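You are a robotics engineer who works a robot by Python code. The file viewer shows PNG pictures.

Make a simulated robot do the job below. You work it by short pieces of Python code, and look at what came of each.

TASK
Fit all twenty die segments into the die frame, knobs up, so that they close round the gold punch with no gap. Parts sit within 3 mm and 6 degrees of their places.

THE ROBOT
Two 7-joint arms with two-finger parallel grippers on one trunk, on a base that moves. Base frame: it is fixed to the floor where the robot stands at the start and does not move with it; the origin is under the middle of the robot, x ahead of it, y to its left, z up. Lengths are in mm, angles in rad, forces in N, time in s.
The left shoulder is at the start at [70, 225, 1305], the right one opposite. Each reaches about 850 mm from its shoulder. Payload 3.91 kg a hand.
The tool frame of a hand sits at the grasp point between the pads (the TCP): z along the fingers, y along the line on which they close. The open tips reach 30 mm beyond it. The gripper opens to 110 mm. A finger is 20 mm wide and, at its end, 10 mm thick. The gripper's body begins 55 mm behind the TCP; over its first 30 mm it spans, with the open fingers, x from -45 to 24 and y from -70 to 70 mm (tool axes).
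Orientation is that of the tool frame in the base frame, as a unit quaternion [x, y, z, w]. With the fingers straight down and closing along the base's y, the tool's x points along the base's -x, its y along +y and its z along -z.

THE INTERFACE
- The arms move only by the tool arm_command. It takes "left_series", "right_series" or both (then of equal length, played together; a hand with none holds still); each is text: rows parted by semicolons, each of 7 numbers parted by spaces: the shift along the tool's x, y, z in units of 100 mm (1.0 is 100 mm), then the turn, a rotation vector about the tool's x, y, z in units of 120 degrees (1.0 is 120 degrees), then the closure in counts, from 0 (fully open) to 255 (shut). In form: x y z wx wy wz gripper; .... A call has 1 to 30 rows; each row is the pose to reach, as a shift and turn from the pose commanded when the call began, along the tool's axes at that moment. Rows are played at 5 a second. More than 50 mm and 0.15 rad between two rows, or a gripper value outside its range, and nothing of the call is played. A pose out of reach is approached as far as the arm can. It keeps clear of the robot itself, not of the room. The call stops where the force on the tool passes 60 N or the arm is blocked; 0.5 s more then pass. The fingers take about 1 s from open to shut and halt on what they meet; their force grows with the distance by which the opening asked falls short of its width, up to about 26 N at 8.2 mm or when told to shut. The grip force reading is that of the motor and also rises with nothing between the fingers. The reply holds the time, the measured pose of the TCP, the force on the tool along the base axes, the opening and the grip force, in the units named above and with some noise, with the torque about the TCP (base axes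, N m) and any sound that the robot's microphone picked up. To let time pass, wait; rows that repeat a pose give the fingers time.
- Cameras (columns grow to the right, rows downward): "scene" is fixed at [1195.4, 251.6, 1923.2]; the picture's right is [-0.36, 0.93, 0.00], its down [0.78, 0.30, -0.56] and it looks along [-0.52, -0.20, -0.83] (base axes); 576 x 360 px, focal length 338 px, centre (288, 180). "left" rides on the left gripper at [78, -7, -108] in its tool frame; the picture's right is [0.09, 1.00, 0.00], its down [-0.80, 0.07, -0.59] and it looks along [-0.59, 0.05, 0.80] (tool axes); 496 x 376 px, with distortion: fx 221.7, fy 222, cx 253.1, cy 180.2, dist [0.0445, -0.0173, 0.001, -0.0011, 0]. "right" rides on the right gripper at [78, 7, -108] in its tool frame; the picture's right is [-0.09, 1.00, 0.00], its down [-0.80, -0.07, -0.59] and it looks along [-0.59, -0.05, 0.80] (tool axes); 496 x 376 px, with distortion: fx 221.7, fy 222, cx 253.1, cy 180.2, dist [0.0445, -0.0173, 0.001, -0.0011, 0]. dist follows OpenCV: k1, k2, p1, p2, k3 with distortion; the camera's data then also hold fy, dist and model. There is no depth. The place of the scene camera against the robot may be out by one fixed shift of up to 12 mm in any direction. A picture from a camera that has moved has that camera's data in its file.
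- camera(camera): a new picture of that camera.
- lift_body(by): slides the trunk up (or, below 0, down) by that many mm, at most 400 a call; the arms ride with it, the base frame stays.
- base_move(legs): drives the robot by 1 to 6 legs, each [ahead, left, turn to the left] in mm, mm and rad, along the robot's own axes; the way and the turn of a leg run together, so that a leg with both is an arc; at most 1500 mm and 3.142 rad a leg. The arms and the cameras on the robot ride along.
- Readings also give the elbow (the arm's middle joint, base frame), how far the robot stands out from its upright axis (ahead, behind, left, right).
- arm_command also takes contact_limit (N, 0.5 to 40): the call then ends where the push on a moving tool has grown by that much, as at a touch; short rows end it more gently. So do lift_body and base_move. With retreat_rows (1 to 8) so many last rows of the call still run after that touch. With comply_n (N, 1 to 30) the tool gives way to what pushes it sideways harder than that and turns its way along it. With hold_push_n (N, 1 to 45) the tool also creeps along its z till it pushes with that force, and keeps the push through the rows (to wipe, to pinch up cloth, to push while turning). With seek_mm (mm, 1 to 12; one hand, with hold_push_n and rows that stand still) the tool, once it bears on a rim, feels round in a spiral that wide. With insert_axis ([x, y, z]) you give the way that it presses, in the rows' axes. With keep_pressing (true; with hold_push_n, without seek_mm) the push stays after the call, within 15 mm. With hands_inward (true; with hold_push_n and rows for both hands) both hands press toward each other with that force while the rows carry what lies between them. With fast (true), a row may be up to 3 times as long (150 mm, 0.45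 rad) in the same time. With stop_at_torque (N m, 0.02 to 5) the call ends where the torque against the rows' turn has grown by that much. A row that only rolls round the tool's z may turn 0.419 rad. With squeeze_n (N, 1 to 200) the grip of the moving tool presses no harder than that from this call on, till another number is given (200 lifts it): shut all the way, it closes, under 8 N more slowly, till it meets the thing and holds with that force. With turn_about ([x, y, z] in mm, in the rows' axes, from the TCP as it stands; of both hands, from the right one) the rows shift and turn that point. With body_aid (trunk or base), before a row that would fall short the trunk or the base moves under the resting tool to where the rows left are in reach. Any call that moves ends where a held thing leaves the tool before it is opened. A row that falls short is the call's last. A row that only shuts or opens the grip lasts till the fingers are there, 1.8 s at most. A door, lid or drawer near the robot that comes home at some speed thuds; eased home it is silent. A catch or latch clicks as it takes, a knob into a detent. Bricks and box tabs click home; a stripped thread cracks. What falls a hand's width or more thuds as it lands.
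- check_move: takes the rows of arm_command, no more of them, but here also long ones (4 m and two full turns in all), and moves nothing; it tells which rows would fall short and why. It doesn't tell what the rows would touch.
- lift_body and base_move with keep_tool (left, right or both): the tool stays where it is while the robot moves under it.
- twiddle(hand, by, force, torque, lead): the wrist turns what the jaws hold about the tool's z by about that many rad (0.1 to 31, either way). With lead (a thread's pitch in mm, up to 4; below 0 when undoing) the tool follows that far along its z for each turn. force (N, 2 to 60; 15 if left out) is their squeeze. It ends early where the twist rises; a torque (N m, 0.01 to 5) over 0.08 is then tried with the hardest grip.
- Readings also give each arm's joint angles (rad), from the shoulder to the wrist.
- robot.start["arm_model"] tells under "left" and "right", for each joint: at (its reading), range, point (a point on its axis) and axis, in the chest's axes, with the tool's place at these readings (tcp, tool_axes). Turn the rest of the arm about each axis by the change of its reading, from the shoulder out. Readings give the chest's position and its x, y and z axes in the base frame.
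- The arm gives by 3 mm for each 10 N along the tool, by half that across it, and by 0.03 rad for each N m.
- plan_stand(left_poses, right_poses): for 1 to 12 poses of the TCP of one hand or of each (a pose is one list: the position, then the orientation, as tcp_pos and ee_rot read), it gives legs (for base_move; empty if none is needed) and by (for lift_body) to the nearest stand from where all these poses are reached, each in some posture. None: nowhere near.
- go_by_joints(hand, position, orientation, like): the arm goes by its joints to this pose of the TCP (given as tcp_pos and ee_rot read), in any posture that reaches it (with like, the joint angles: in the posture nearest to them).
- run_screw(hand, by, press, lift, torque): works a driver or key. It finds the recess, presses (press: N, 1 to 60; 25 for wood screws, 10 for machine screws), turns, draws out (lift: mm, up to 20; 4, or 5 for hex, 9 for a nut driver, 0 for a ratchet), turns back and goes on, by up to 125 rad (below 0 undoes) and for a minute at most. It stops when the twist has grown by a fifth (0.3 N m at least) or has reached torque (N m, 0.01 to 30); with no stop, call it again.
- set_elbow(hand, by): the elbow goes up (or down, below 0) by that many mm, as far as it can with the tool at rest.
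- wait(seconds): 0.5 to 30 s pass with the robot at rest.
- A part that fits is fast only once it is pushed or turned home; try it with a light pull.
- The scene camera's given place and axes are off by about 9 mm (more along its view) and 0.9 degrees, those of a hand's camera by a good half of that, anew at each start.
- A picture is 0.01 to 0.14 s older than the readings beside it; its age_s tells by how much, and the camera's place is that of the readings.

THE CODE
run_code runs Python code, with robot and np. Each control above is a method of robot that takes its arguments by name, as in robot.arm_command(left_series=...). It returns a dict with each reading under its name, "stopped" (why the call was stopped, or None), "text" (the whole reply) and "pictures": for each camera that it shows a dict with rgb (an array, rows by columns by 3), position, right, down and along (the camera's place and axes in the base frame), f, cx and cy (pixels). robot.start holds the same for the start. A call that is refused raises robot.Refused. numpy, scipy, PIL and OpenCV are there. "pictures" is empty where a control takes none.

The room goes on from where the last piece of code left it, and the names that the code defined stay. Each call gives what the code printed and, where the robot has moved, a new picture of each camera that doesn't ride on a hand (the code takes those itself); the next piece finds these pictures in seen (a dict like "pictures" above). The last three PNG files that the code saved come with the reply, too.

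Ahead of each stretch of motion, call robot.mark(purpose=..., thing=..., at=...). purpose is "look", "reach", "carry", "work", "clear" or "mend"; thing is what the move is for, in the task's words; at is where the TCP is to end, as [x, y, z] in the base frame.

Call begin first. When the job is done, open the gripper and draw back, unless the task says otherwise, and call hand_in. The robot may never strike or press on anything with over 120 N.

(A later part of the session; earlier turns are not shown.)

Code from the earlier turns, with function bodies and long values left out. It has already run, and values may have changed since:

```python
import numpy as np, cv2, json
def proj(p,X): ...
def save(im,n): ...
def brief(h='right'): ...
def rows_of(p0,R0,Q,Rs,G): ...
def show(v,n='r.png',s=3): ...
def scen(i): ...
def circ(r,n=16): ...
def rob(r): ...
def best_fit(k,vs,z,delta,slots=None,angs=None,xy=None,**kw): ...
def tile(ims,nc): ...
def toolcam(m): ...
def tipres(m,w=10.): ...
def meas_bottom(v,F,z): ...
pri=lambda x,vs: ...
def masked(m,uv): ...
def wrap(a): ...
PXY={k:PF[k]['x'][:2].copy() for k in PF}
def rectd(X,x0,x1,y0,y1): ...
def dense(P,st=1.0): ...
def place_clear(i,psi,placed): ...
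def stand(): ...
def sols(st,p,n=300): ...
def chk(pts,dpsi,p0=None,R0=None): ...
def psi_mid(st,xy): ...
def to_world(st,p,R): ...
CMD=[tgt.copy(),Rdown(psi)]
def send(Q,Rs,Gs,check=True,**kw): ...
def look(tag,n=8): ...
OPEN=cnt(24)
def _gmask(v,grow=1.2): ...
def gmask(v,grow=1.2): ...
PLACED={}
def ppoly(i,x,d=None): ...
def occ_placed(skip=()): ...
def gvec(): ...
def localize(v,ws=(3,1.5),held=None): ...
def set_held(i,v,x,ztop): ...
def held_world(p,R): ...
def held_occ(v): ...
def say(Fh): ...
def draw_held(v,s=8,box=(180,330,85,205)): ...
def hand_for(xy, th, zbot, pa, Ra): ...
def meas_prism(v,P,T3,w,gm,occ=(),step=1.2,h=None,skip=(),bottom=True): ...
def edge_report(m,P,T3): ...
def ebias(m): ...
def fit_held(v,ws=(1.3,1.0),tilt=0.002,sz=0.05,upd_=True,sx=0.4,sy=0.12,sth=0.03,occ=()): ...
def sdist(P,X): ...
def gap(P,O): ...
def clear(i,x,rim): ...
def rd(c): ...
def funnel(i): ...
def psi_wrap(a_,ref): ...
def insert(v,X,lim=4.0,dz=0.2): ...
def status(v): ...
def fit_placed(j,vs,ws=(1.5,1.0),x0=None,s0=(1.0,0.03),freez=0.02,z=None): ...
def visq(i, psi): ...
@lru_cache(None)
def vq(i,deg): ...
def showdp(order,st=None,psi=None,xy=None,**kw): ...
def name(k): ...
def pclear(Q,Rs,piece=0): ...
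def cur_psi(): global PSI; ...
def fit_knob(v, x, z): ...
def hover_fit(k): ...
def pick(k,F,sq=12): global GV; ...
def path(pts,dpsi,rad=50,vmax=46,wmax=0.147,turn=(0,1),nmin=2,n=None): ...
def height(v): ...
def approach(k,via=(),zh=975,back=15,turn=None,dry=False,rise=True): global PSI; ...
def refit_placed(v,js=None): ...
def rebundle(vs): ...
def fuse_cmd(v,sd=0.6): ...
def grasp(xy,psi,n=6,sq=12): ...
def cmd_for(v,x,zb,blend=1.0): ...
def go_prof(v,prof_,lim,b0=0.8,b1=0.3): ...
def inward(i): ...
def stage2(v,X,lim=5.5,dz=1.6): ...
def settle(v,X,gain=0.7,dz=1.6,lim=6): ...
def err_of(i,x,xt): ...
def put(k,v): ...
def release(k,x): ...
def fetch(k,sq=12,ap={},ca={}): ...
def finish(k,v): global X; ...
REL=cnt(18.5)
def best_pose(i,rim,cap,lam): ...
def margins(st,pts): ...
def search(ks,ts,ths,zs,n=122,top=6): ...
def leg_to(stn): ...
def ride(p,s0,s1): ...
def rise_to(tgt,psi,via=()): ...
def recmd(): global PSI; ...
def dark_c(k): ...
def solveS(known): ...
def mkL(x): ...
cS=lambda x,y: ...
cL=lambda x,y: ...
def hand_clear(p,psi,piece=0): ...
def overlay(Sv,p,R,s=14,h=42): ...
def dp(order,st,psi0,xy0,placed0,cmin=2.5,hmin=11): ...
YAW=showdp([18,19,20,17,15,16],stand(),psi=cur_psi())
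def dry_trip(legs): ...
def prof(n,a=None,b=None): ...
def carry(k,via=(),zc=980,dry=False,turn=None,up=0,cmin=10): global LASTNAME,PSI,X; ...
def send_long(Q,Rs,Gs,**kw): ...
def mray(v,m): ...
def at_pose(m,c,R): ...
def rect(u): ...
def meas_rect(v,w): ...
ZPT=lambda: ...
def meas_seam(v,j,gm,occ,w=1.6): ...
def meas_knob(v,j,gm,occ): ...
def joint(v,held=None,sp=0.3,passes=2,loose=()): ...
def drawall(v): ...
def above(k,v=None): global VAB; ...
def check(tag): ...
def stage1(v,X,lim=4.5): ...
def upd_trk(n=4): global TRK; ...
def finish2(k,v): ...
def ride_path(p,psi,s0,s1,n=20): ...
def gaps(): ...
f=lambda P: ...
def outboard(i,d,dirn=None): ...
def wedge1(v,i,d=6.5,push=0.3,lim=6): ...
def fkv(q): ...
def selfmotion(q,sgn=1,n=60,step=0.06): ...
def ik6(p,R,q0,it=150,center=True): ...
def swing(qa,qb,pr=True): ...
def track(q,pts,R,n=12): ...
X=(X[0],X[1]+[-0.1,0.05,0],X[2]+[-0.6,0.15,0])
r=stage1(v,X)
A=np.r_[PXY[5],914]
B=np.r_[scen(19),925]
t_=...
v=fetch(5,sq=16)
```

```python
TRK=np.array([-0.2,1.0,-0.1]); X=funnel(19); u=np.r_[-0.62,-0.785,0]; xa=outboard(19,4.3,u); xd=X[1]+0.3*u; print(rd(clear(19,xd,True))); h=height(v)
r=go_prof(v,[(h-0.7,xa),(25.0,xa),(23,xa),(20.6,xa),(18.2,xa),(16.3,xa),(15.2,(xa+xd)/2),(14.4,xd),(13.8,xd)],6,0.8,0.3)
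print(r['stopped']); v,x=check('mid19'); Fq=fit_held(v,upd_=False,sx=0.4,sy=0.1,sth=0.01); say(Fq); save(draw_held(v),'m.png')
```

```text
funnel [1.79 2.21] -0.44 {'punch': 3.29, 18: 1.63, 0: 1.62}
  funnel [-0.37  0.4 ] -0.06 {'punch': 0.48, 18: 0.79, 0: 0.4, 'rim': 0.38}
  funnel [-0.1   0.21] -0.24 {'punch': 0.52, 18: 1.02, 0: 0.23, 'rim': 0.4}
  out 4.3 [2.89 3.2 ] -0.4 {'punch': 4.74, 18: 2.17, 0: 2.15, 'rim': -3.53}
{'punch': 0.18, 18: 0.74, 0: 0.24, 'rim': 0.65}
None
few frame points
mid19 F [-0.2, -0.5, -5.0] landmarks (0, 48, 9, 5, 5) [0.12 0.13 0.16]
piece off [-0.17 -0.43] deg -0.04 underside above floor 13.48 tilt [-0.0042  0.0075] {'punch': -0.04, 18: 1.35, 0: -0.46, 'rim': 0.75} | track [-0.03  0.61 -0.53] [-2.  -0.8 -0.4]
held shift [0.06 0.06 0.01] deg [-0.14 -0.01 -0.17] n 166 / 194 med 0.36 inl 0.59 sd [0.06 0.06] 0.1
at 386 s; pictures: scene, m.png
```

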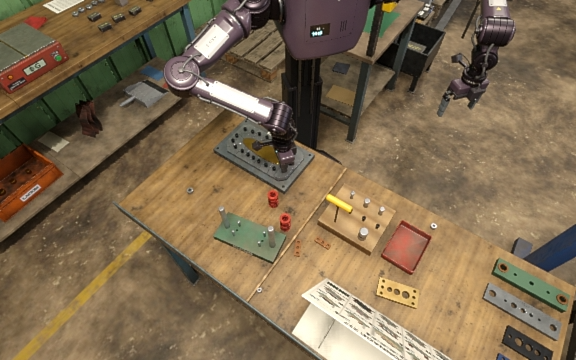

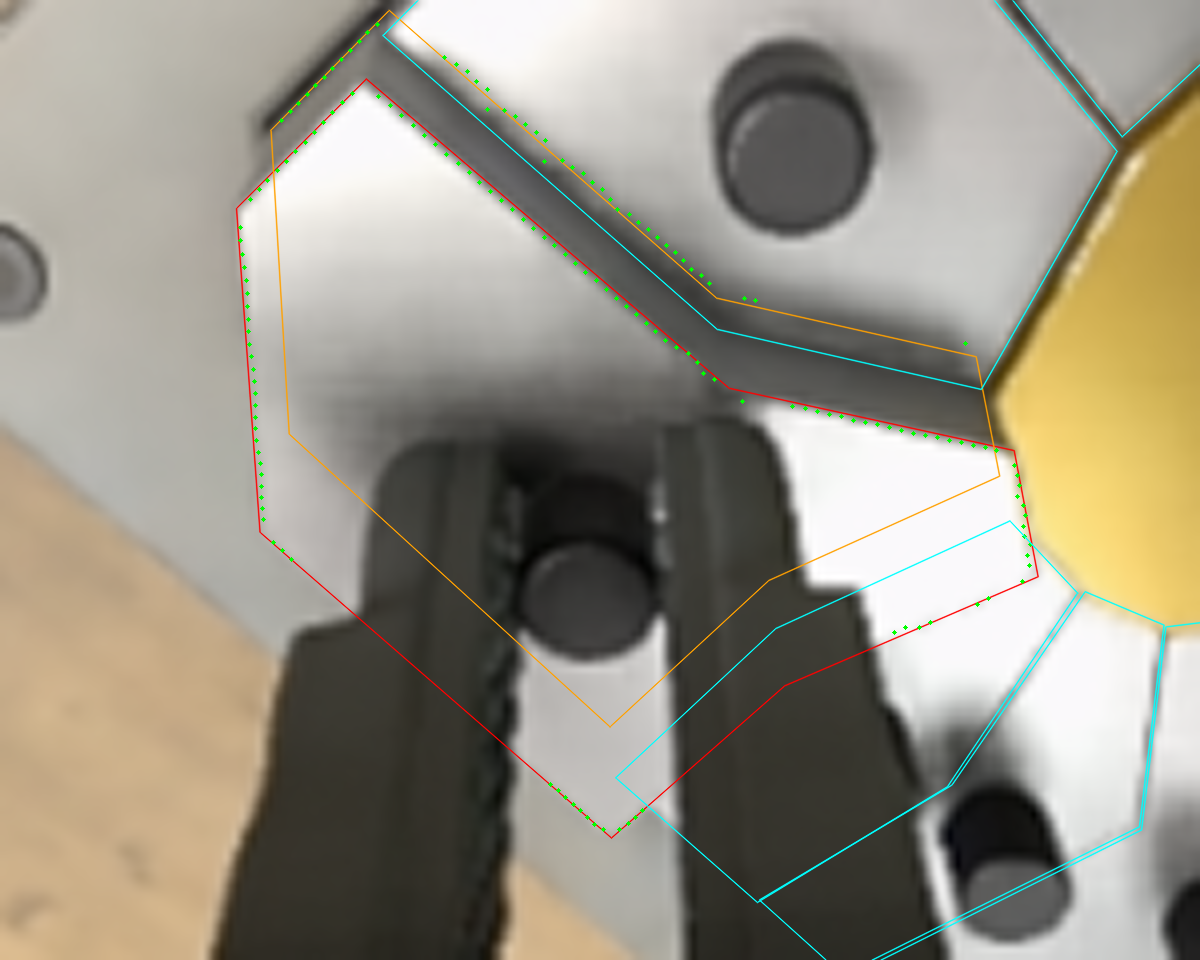

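```python
xb=np.r_[scen(19)+[-0.05,0.1],-0.002]; X=(xb,xb,xb); v=finish2(5,v); print(gaps())
```

```text
STOPPED stopped in row 7 (right hand): the force on the tool changed by as much as was asked; the commanded pose now lies on the row's line, as far along as the tool got
stop stopped in row 7 (right hand): the force on the tool changed by as much as was asked; the commanded pose now lies on the row's line, as far along as the tool got
few frame points
in19 F [0.7, -0.6, -4.7] landmarks (0, 38, 9, 2, 5) [0.1  0.12 0.17]
piece off [-0.   -0.15] deg -0.11 underside above floor -0.37 tilt [-0.006   0.0058] {'punch': 0.29, 18: 1.34, 0: -0.2, 'rim': 0.66} | track [-0.14  0.49 -0.73] [-0.3 -2.7 -0.4]
held shift [0.12 0.1  0.02] deg [ 0.06  0.02 -0.22] n 143 / 195 med 0.21 inl 0.75 sd [0.06 0.07] 0.09
few frame points
released gap 18.8 F [0.4, -0.1, 0.1] track [-0.91  1.4  -0.36]
  placed 19 was [-0.   -0.15] -0.11 seen [-0.77 -0.21] -0.24 sd [0.19 0.19] 0.17 n 41
mean track [-0.17  0.71 -0.08]
{(0, 1): 1.04, (1, 2): 0.79, (2, 3): -0.03, (3, 4): 0.31, (4, 5): -0.34, (5, 6): 1.39, (6, 7): -0.36, (7, 8): 0.45, (8, 9): 1.44, (9, 10): 0.14, (10, 11): 0.3, (11, 12): 0.59, (12, 13): -0.18, (13, 14): 1.06, (14, 15): -0.06, (15, 16): 0.66, (16, 17): 0.22, (17, 18): -0.15, (18, 19): 0.62, (19, 0): -0.16}
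at 389 s; pictures: scene, s.png
```

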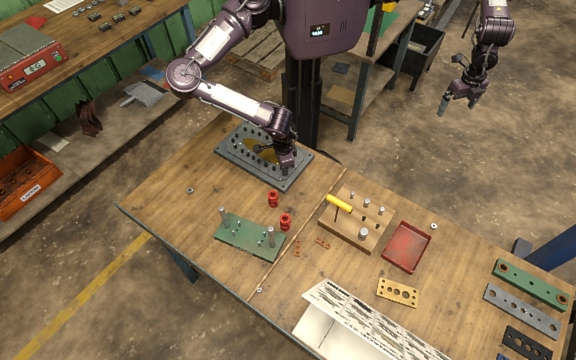

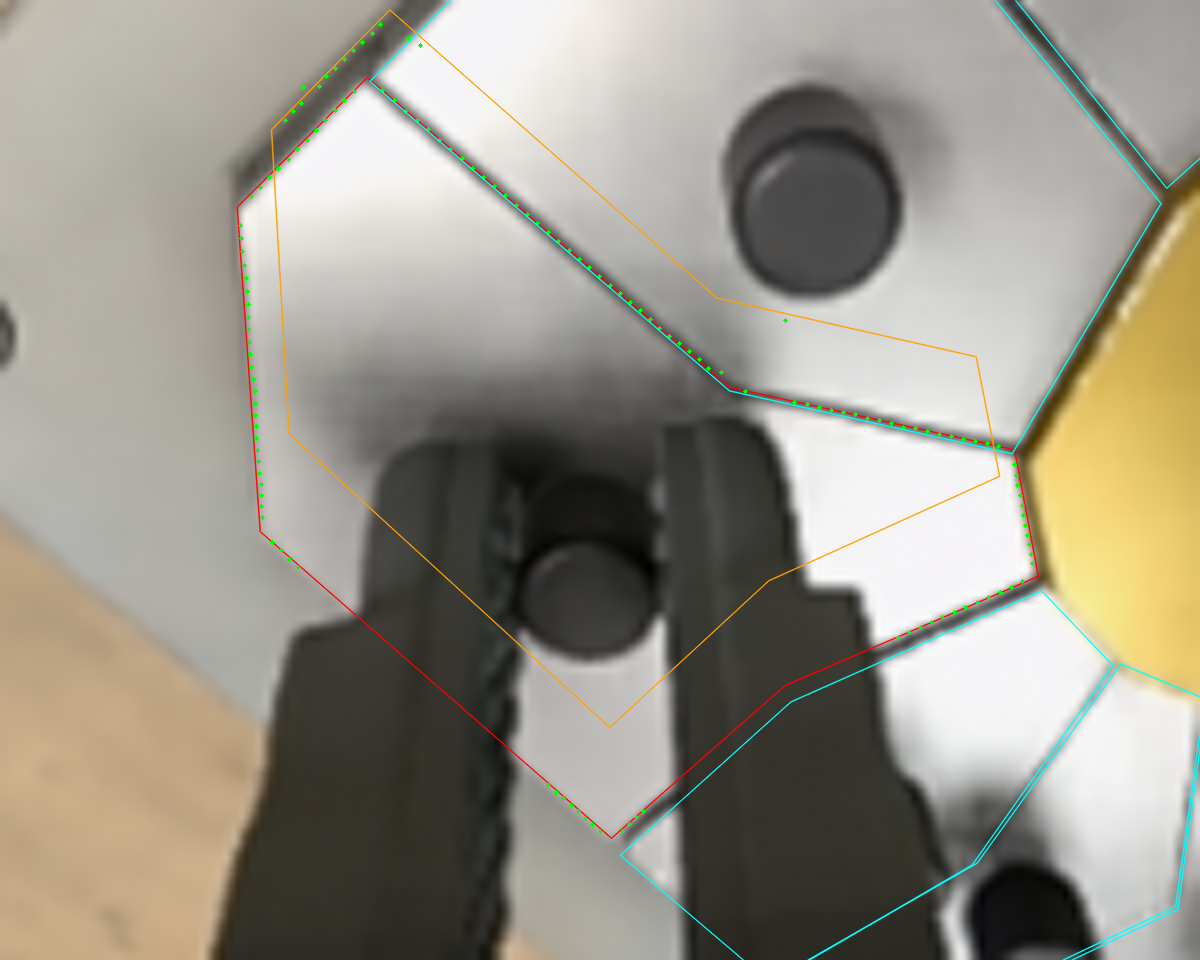

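```python
tgt=np.array([505,-150,1070.]); Q,Rs,Gs=rise_to(tgt,np.radians(166)); print(OPEN,REL,Gs)
print(np.round(Q).tolist()); print(robot.check_move(right_series=rows_of(CMD[0],CMD[1],Q,Rs,Gs))['text'])
```

```text
rows 9 clear 70.1
199.36363636363637 212.11363636363635 [212.11363636 212.11363636 199.36363636 199.36363636 199.36363636
 199.36363636 199.36363636 199.36363636 199.36363636]
[[516.0, -35.0, 937.0], [516.0, -36.0, 959.0], [515.0, -44.0, 986.0], [514.0, -63.0, 1007.0], [511.0, -86.0, 1023.0], [509.0, -109.0, 1040.0], [507.0, -130.0, 1056.0], [506.0, -144.0, 1066.0], [505.0, -150.0, 1070.0]]
every row is in reach
at 389 s; pictures: scene
```

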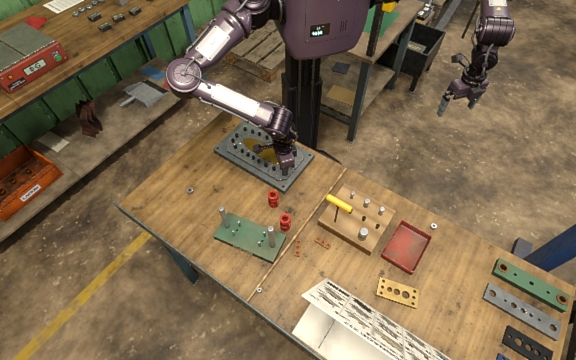

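```python
Gs=np.array([REL,REL,OPEN,160,120,80,40,0,0.]); robot.mark(purpose='clear',thing=LASTNAME,at=tgt.tolist())
send(Q,Rs,Gs); PSI=np.radians(166); brief()
v=look('final'); show(v,'r.png',3)
```

```text
t 391.3 stopped None tcp [ 504.3 -152.  1072.1] psi 166.2 lean [0.0025 0.0037] F [-0.1, -0.3, -0.2] gap 109.6 gf 0.0 q [ 1.39  1.61 -1.58  2.51 -1.45 -0.15  0.21] chest z 1373.3
at 391 s; pictures: scene, r.png
```

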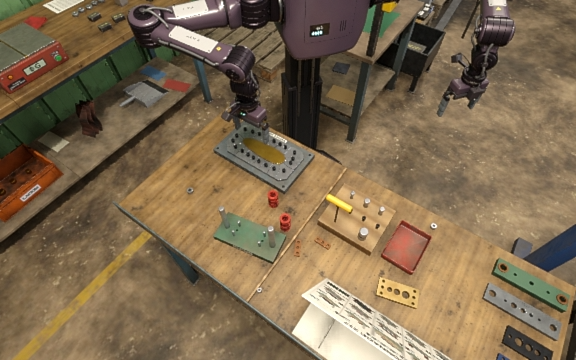

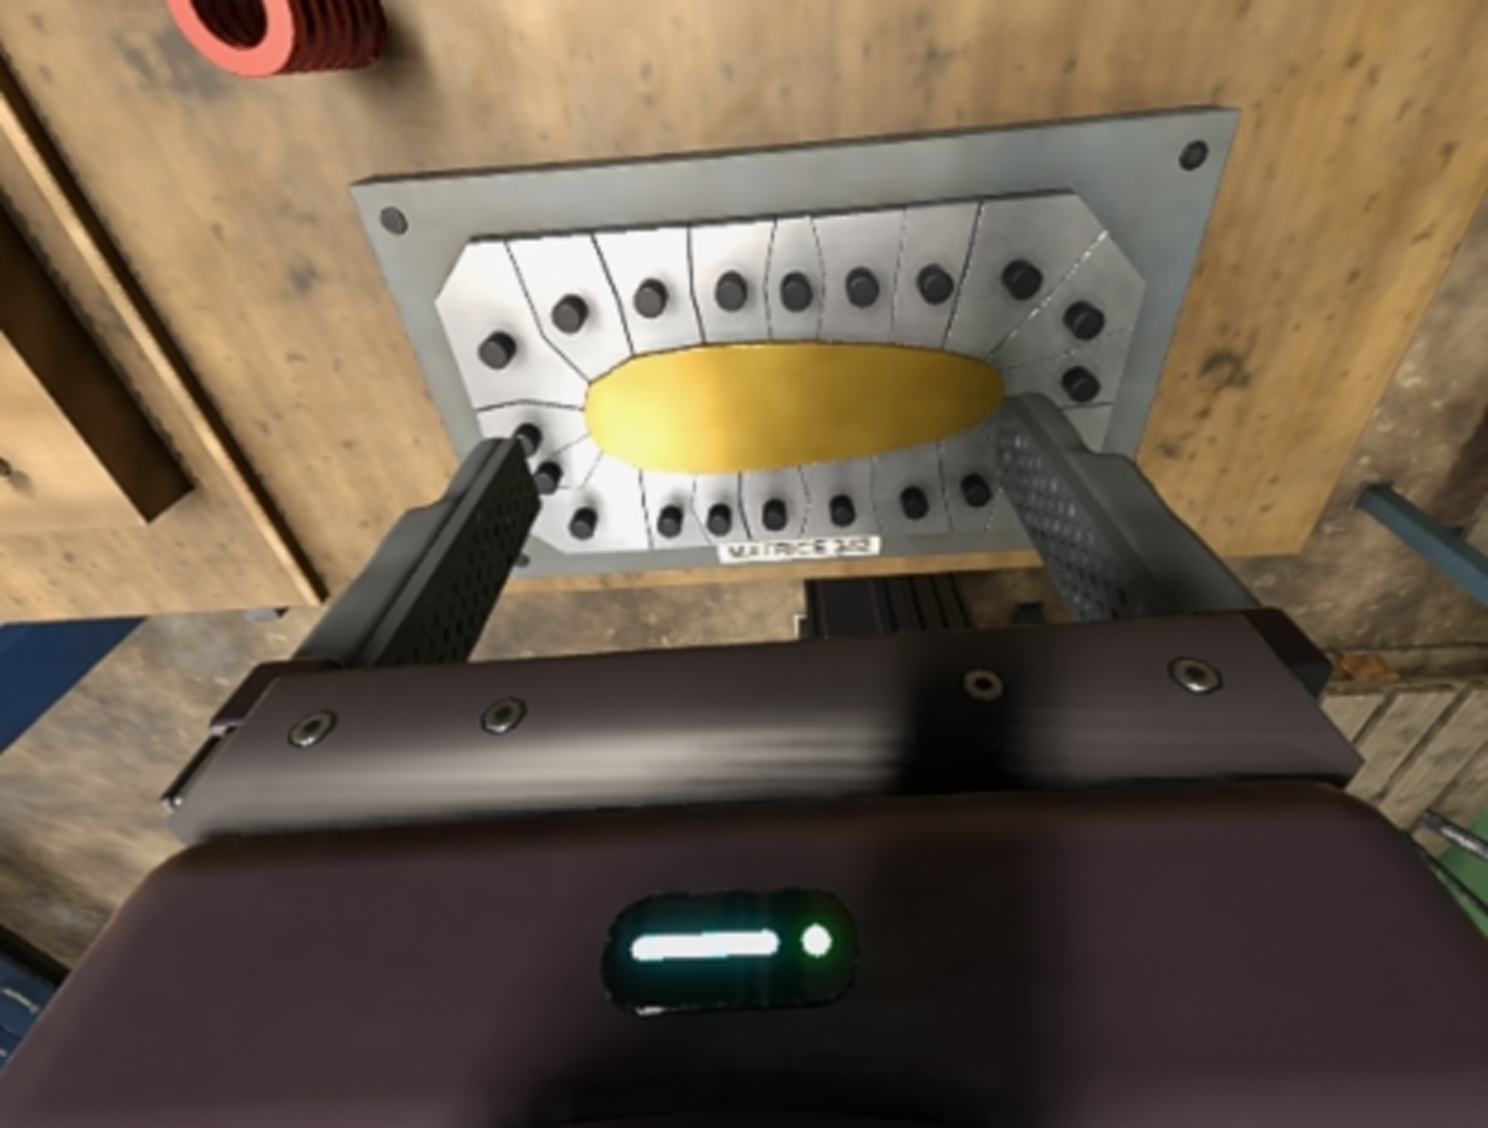

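```python
try:
    J=joint(v); print(J['n'],np.round(v['d'][:3],2)); PL={**PLACED,**J['new']}
except Exception as e:
    print('joint',e); PL=PLACED
print({j:(float(round(np.linalg.norm(PL[j][:2]-scen(j)),2)),float(round(np.degrees(PL[j][2]),1))) for j in sorted(PL)}, len(PL))
s=5; im=cv2.resize(v['rgb'],None,fx=s,fy=s,interpolation=cv2.INTER_CUBIC)
for i in range(20):
    P=ppoly(i,np.r_[scen(i),0]); uv=proj(v,np.c_[P,np.full(len(P),ZPT())]); cv2.polylines(im,[np.round((uv+.5)*s).astype(np.int32)],True,(255,0,0),1,cv2.LINE_AA)
    Cc=circ(6.4)+scen(i); uv=proj(v,np.c_[Cc,np.full(len(Cc),ZPT()+16)]); cv2.polylines(im,[np.round((uv+.5)*s).astype(np.int32)],True,(0,255,0),1,cv2.LINE_AA)
save(im[250:1000,650:2000],'o.png')
a=robot.start['pictures']['scene']['rgb']; b=robot.camera(camera='scene')['pictures']['scene']['rgb']
save(np.vstack([cv2.resize(x_[90:,100:],None,fx=2.6,fy=2.6,interpolation=cv2.INTER_CUBIC) for x_ in (a,b)]),'c.png')
```

```text
(0, 106, 17, 17, 18) [-0.26  1.31 -0.31]
{0: (0.58, -0.3), 1: (0.21, -0.3), 2: (0.66, 0.1), 3: (0.4, -0.2), 4: (0.27, 0.3), 5: (0.55, -0.1), 6: (0.07, -0.1), 7: (0.71, 0.2), 8: (0.7, -0.0), 9: (0.48, -0.2), 10: (0.25, -0.2), 11: (0.29, 0.5), 12: (0.22, -0.2), 13: (0.23, -0.2), 14: (0.63, 0.7), 15: (0.41, 0.4), 16: (0.43, -0.1), 17: (0.67, -0.2), 18: (1.18, 0.4), 19: (0.59, -0.3)} 20
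at 391 s; pictures: o.png, c.png
```

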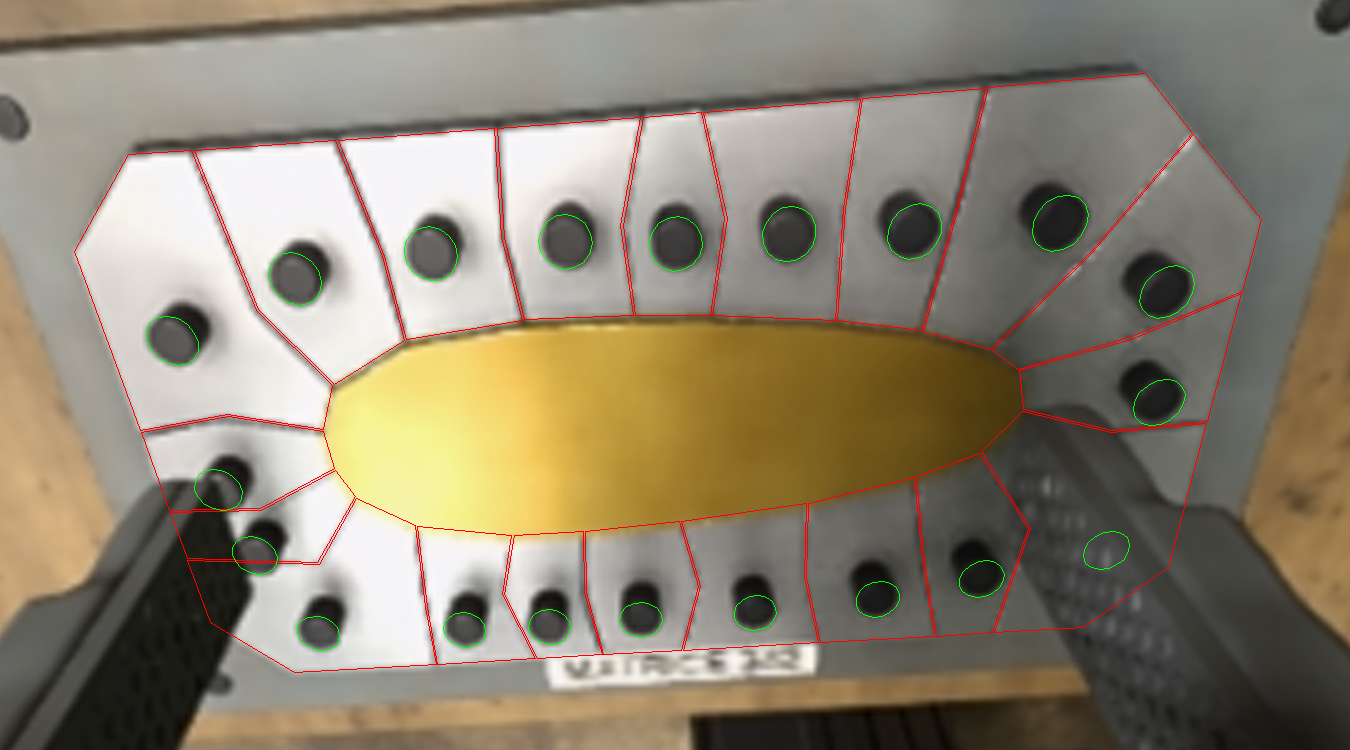

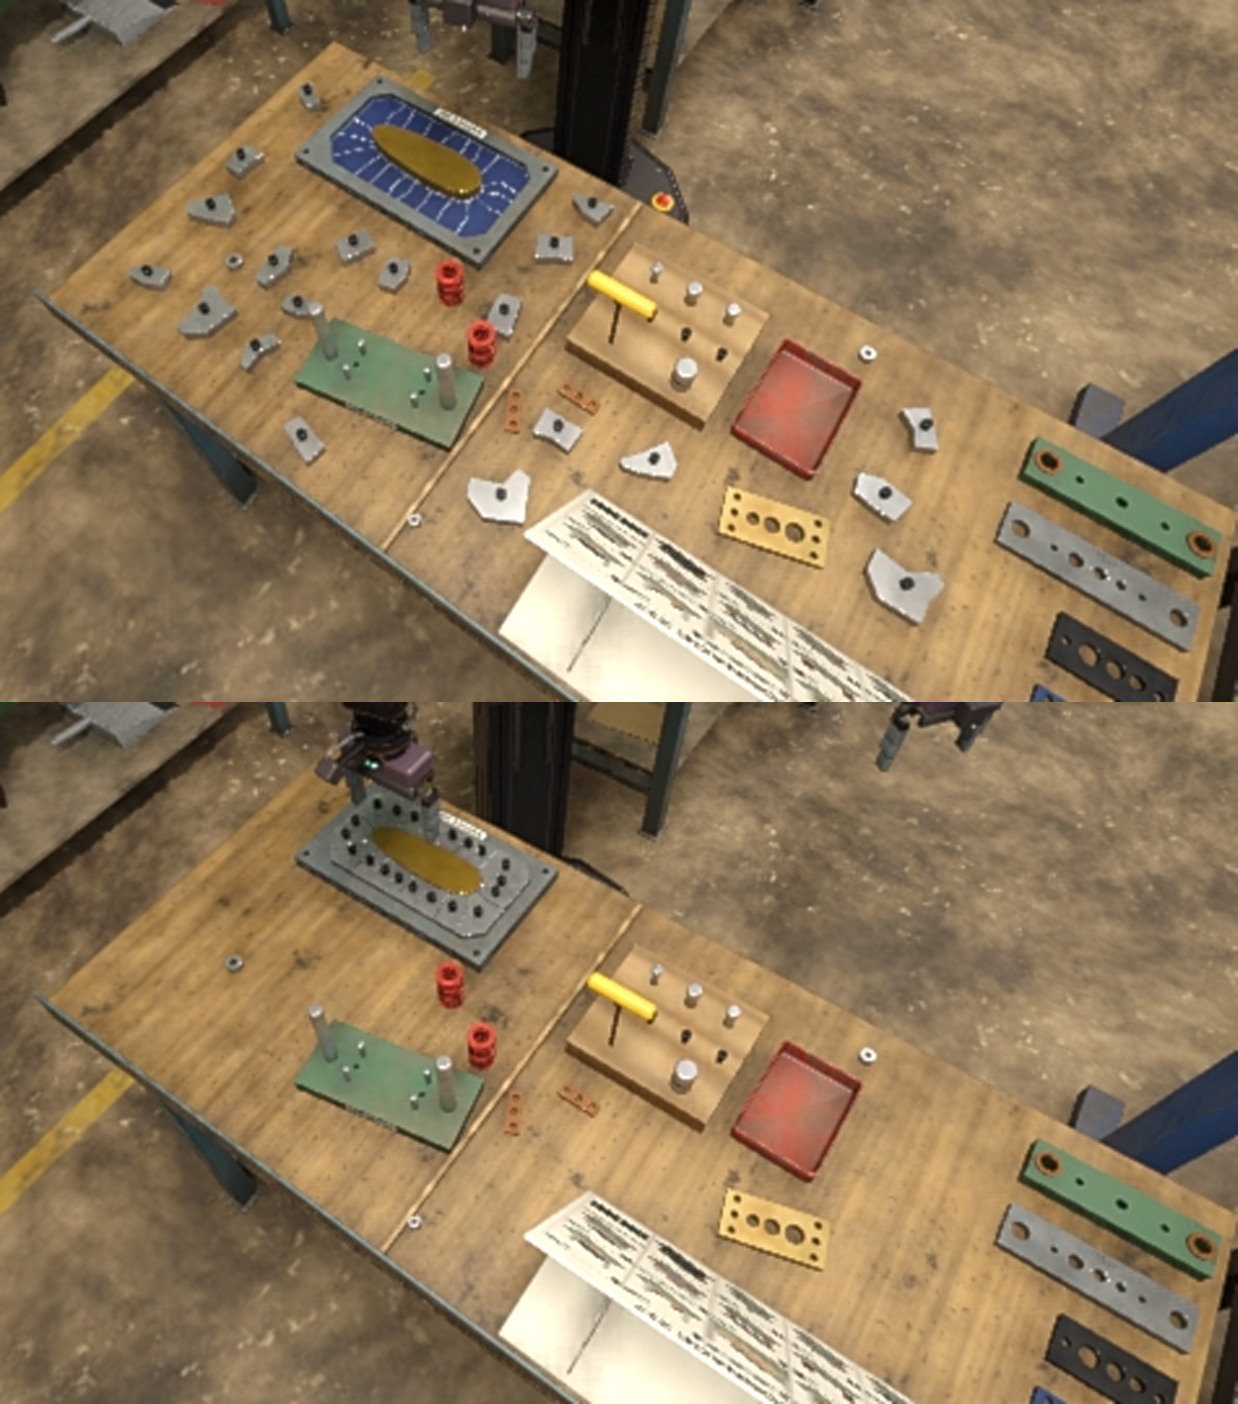

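Request:
hand_in()

```text
Handed in.
```

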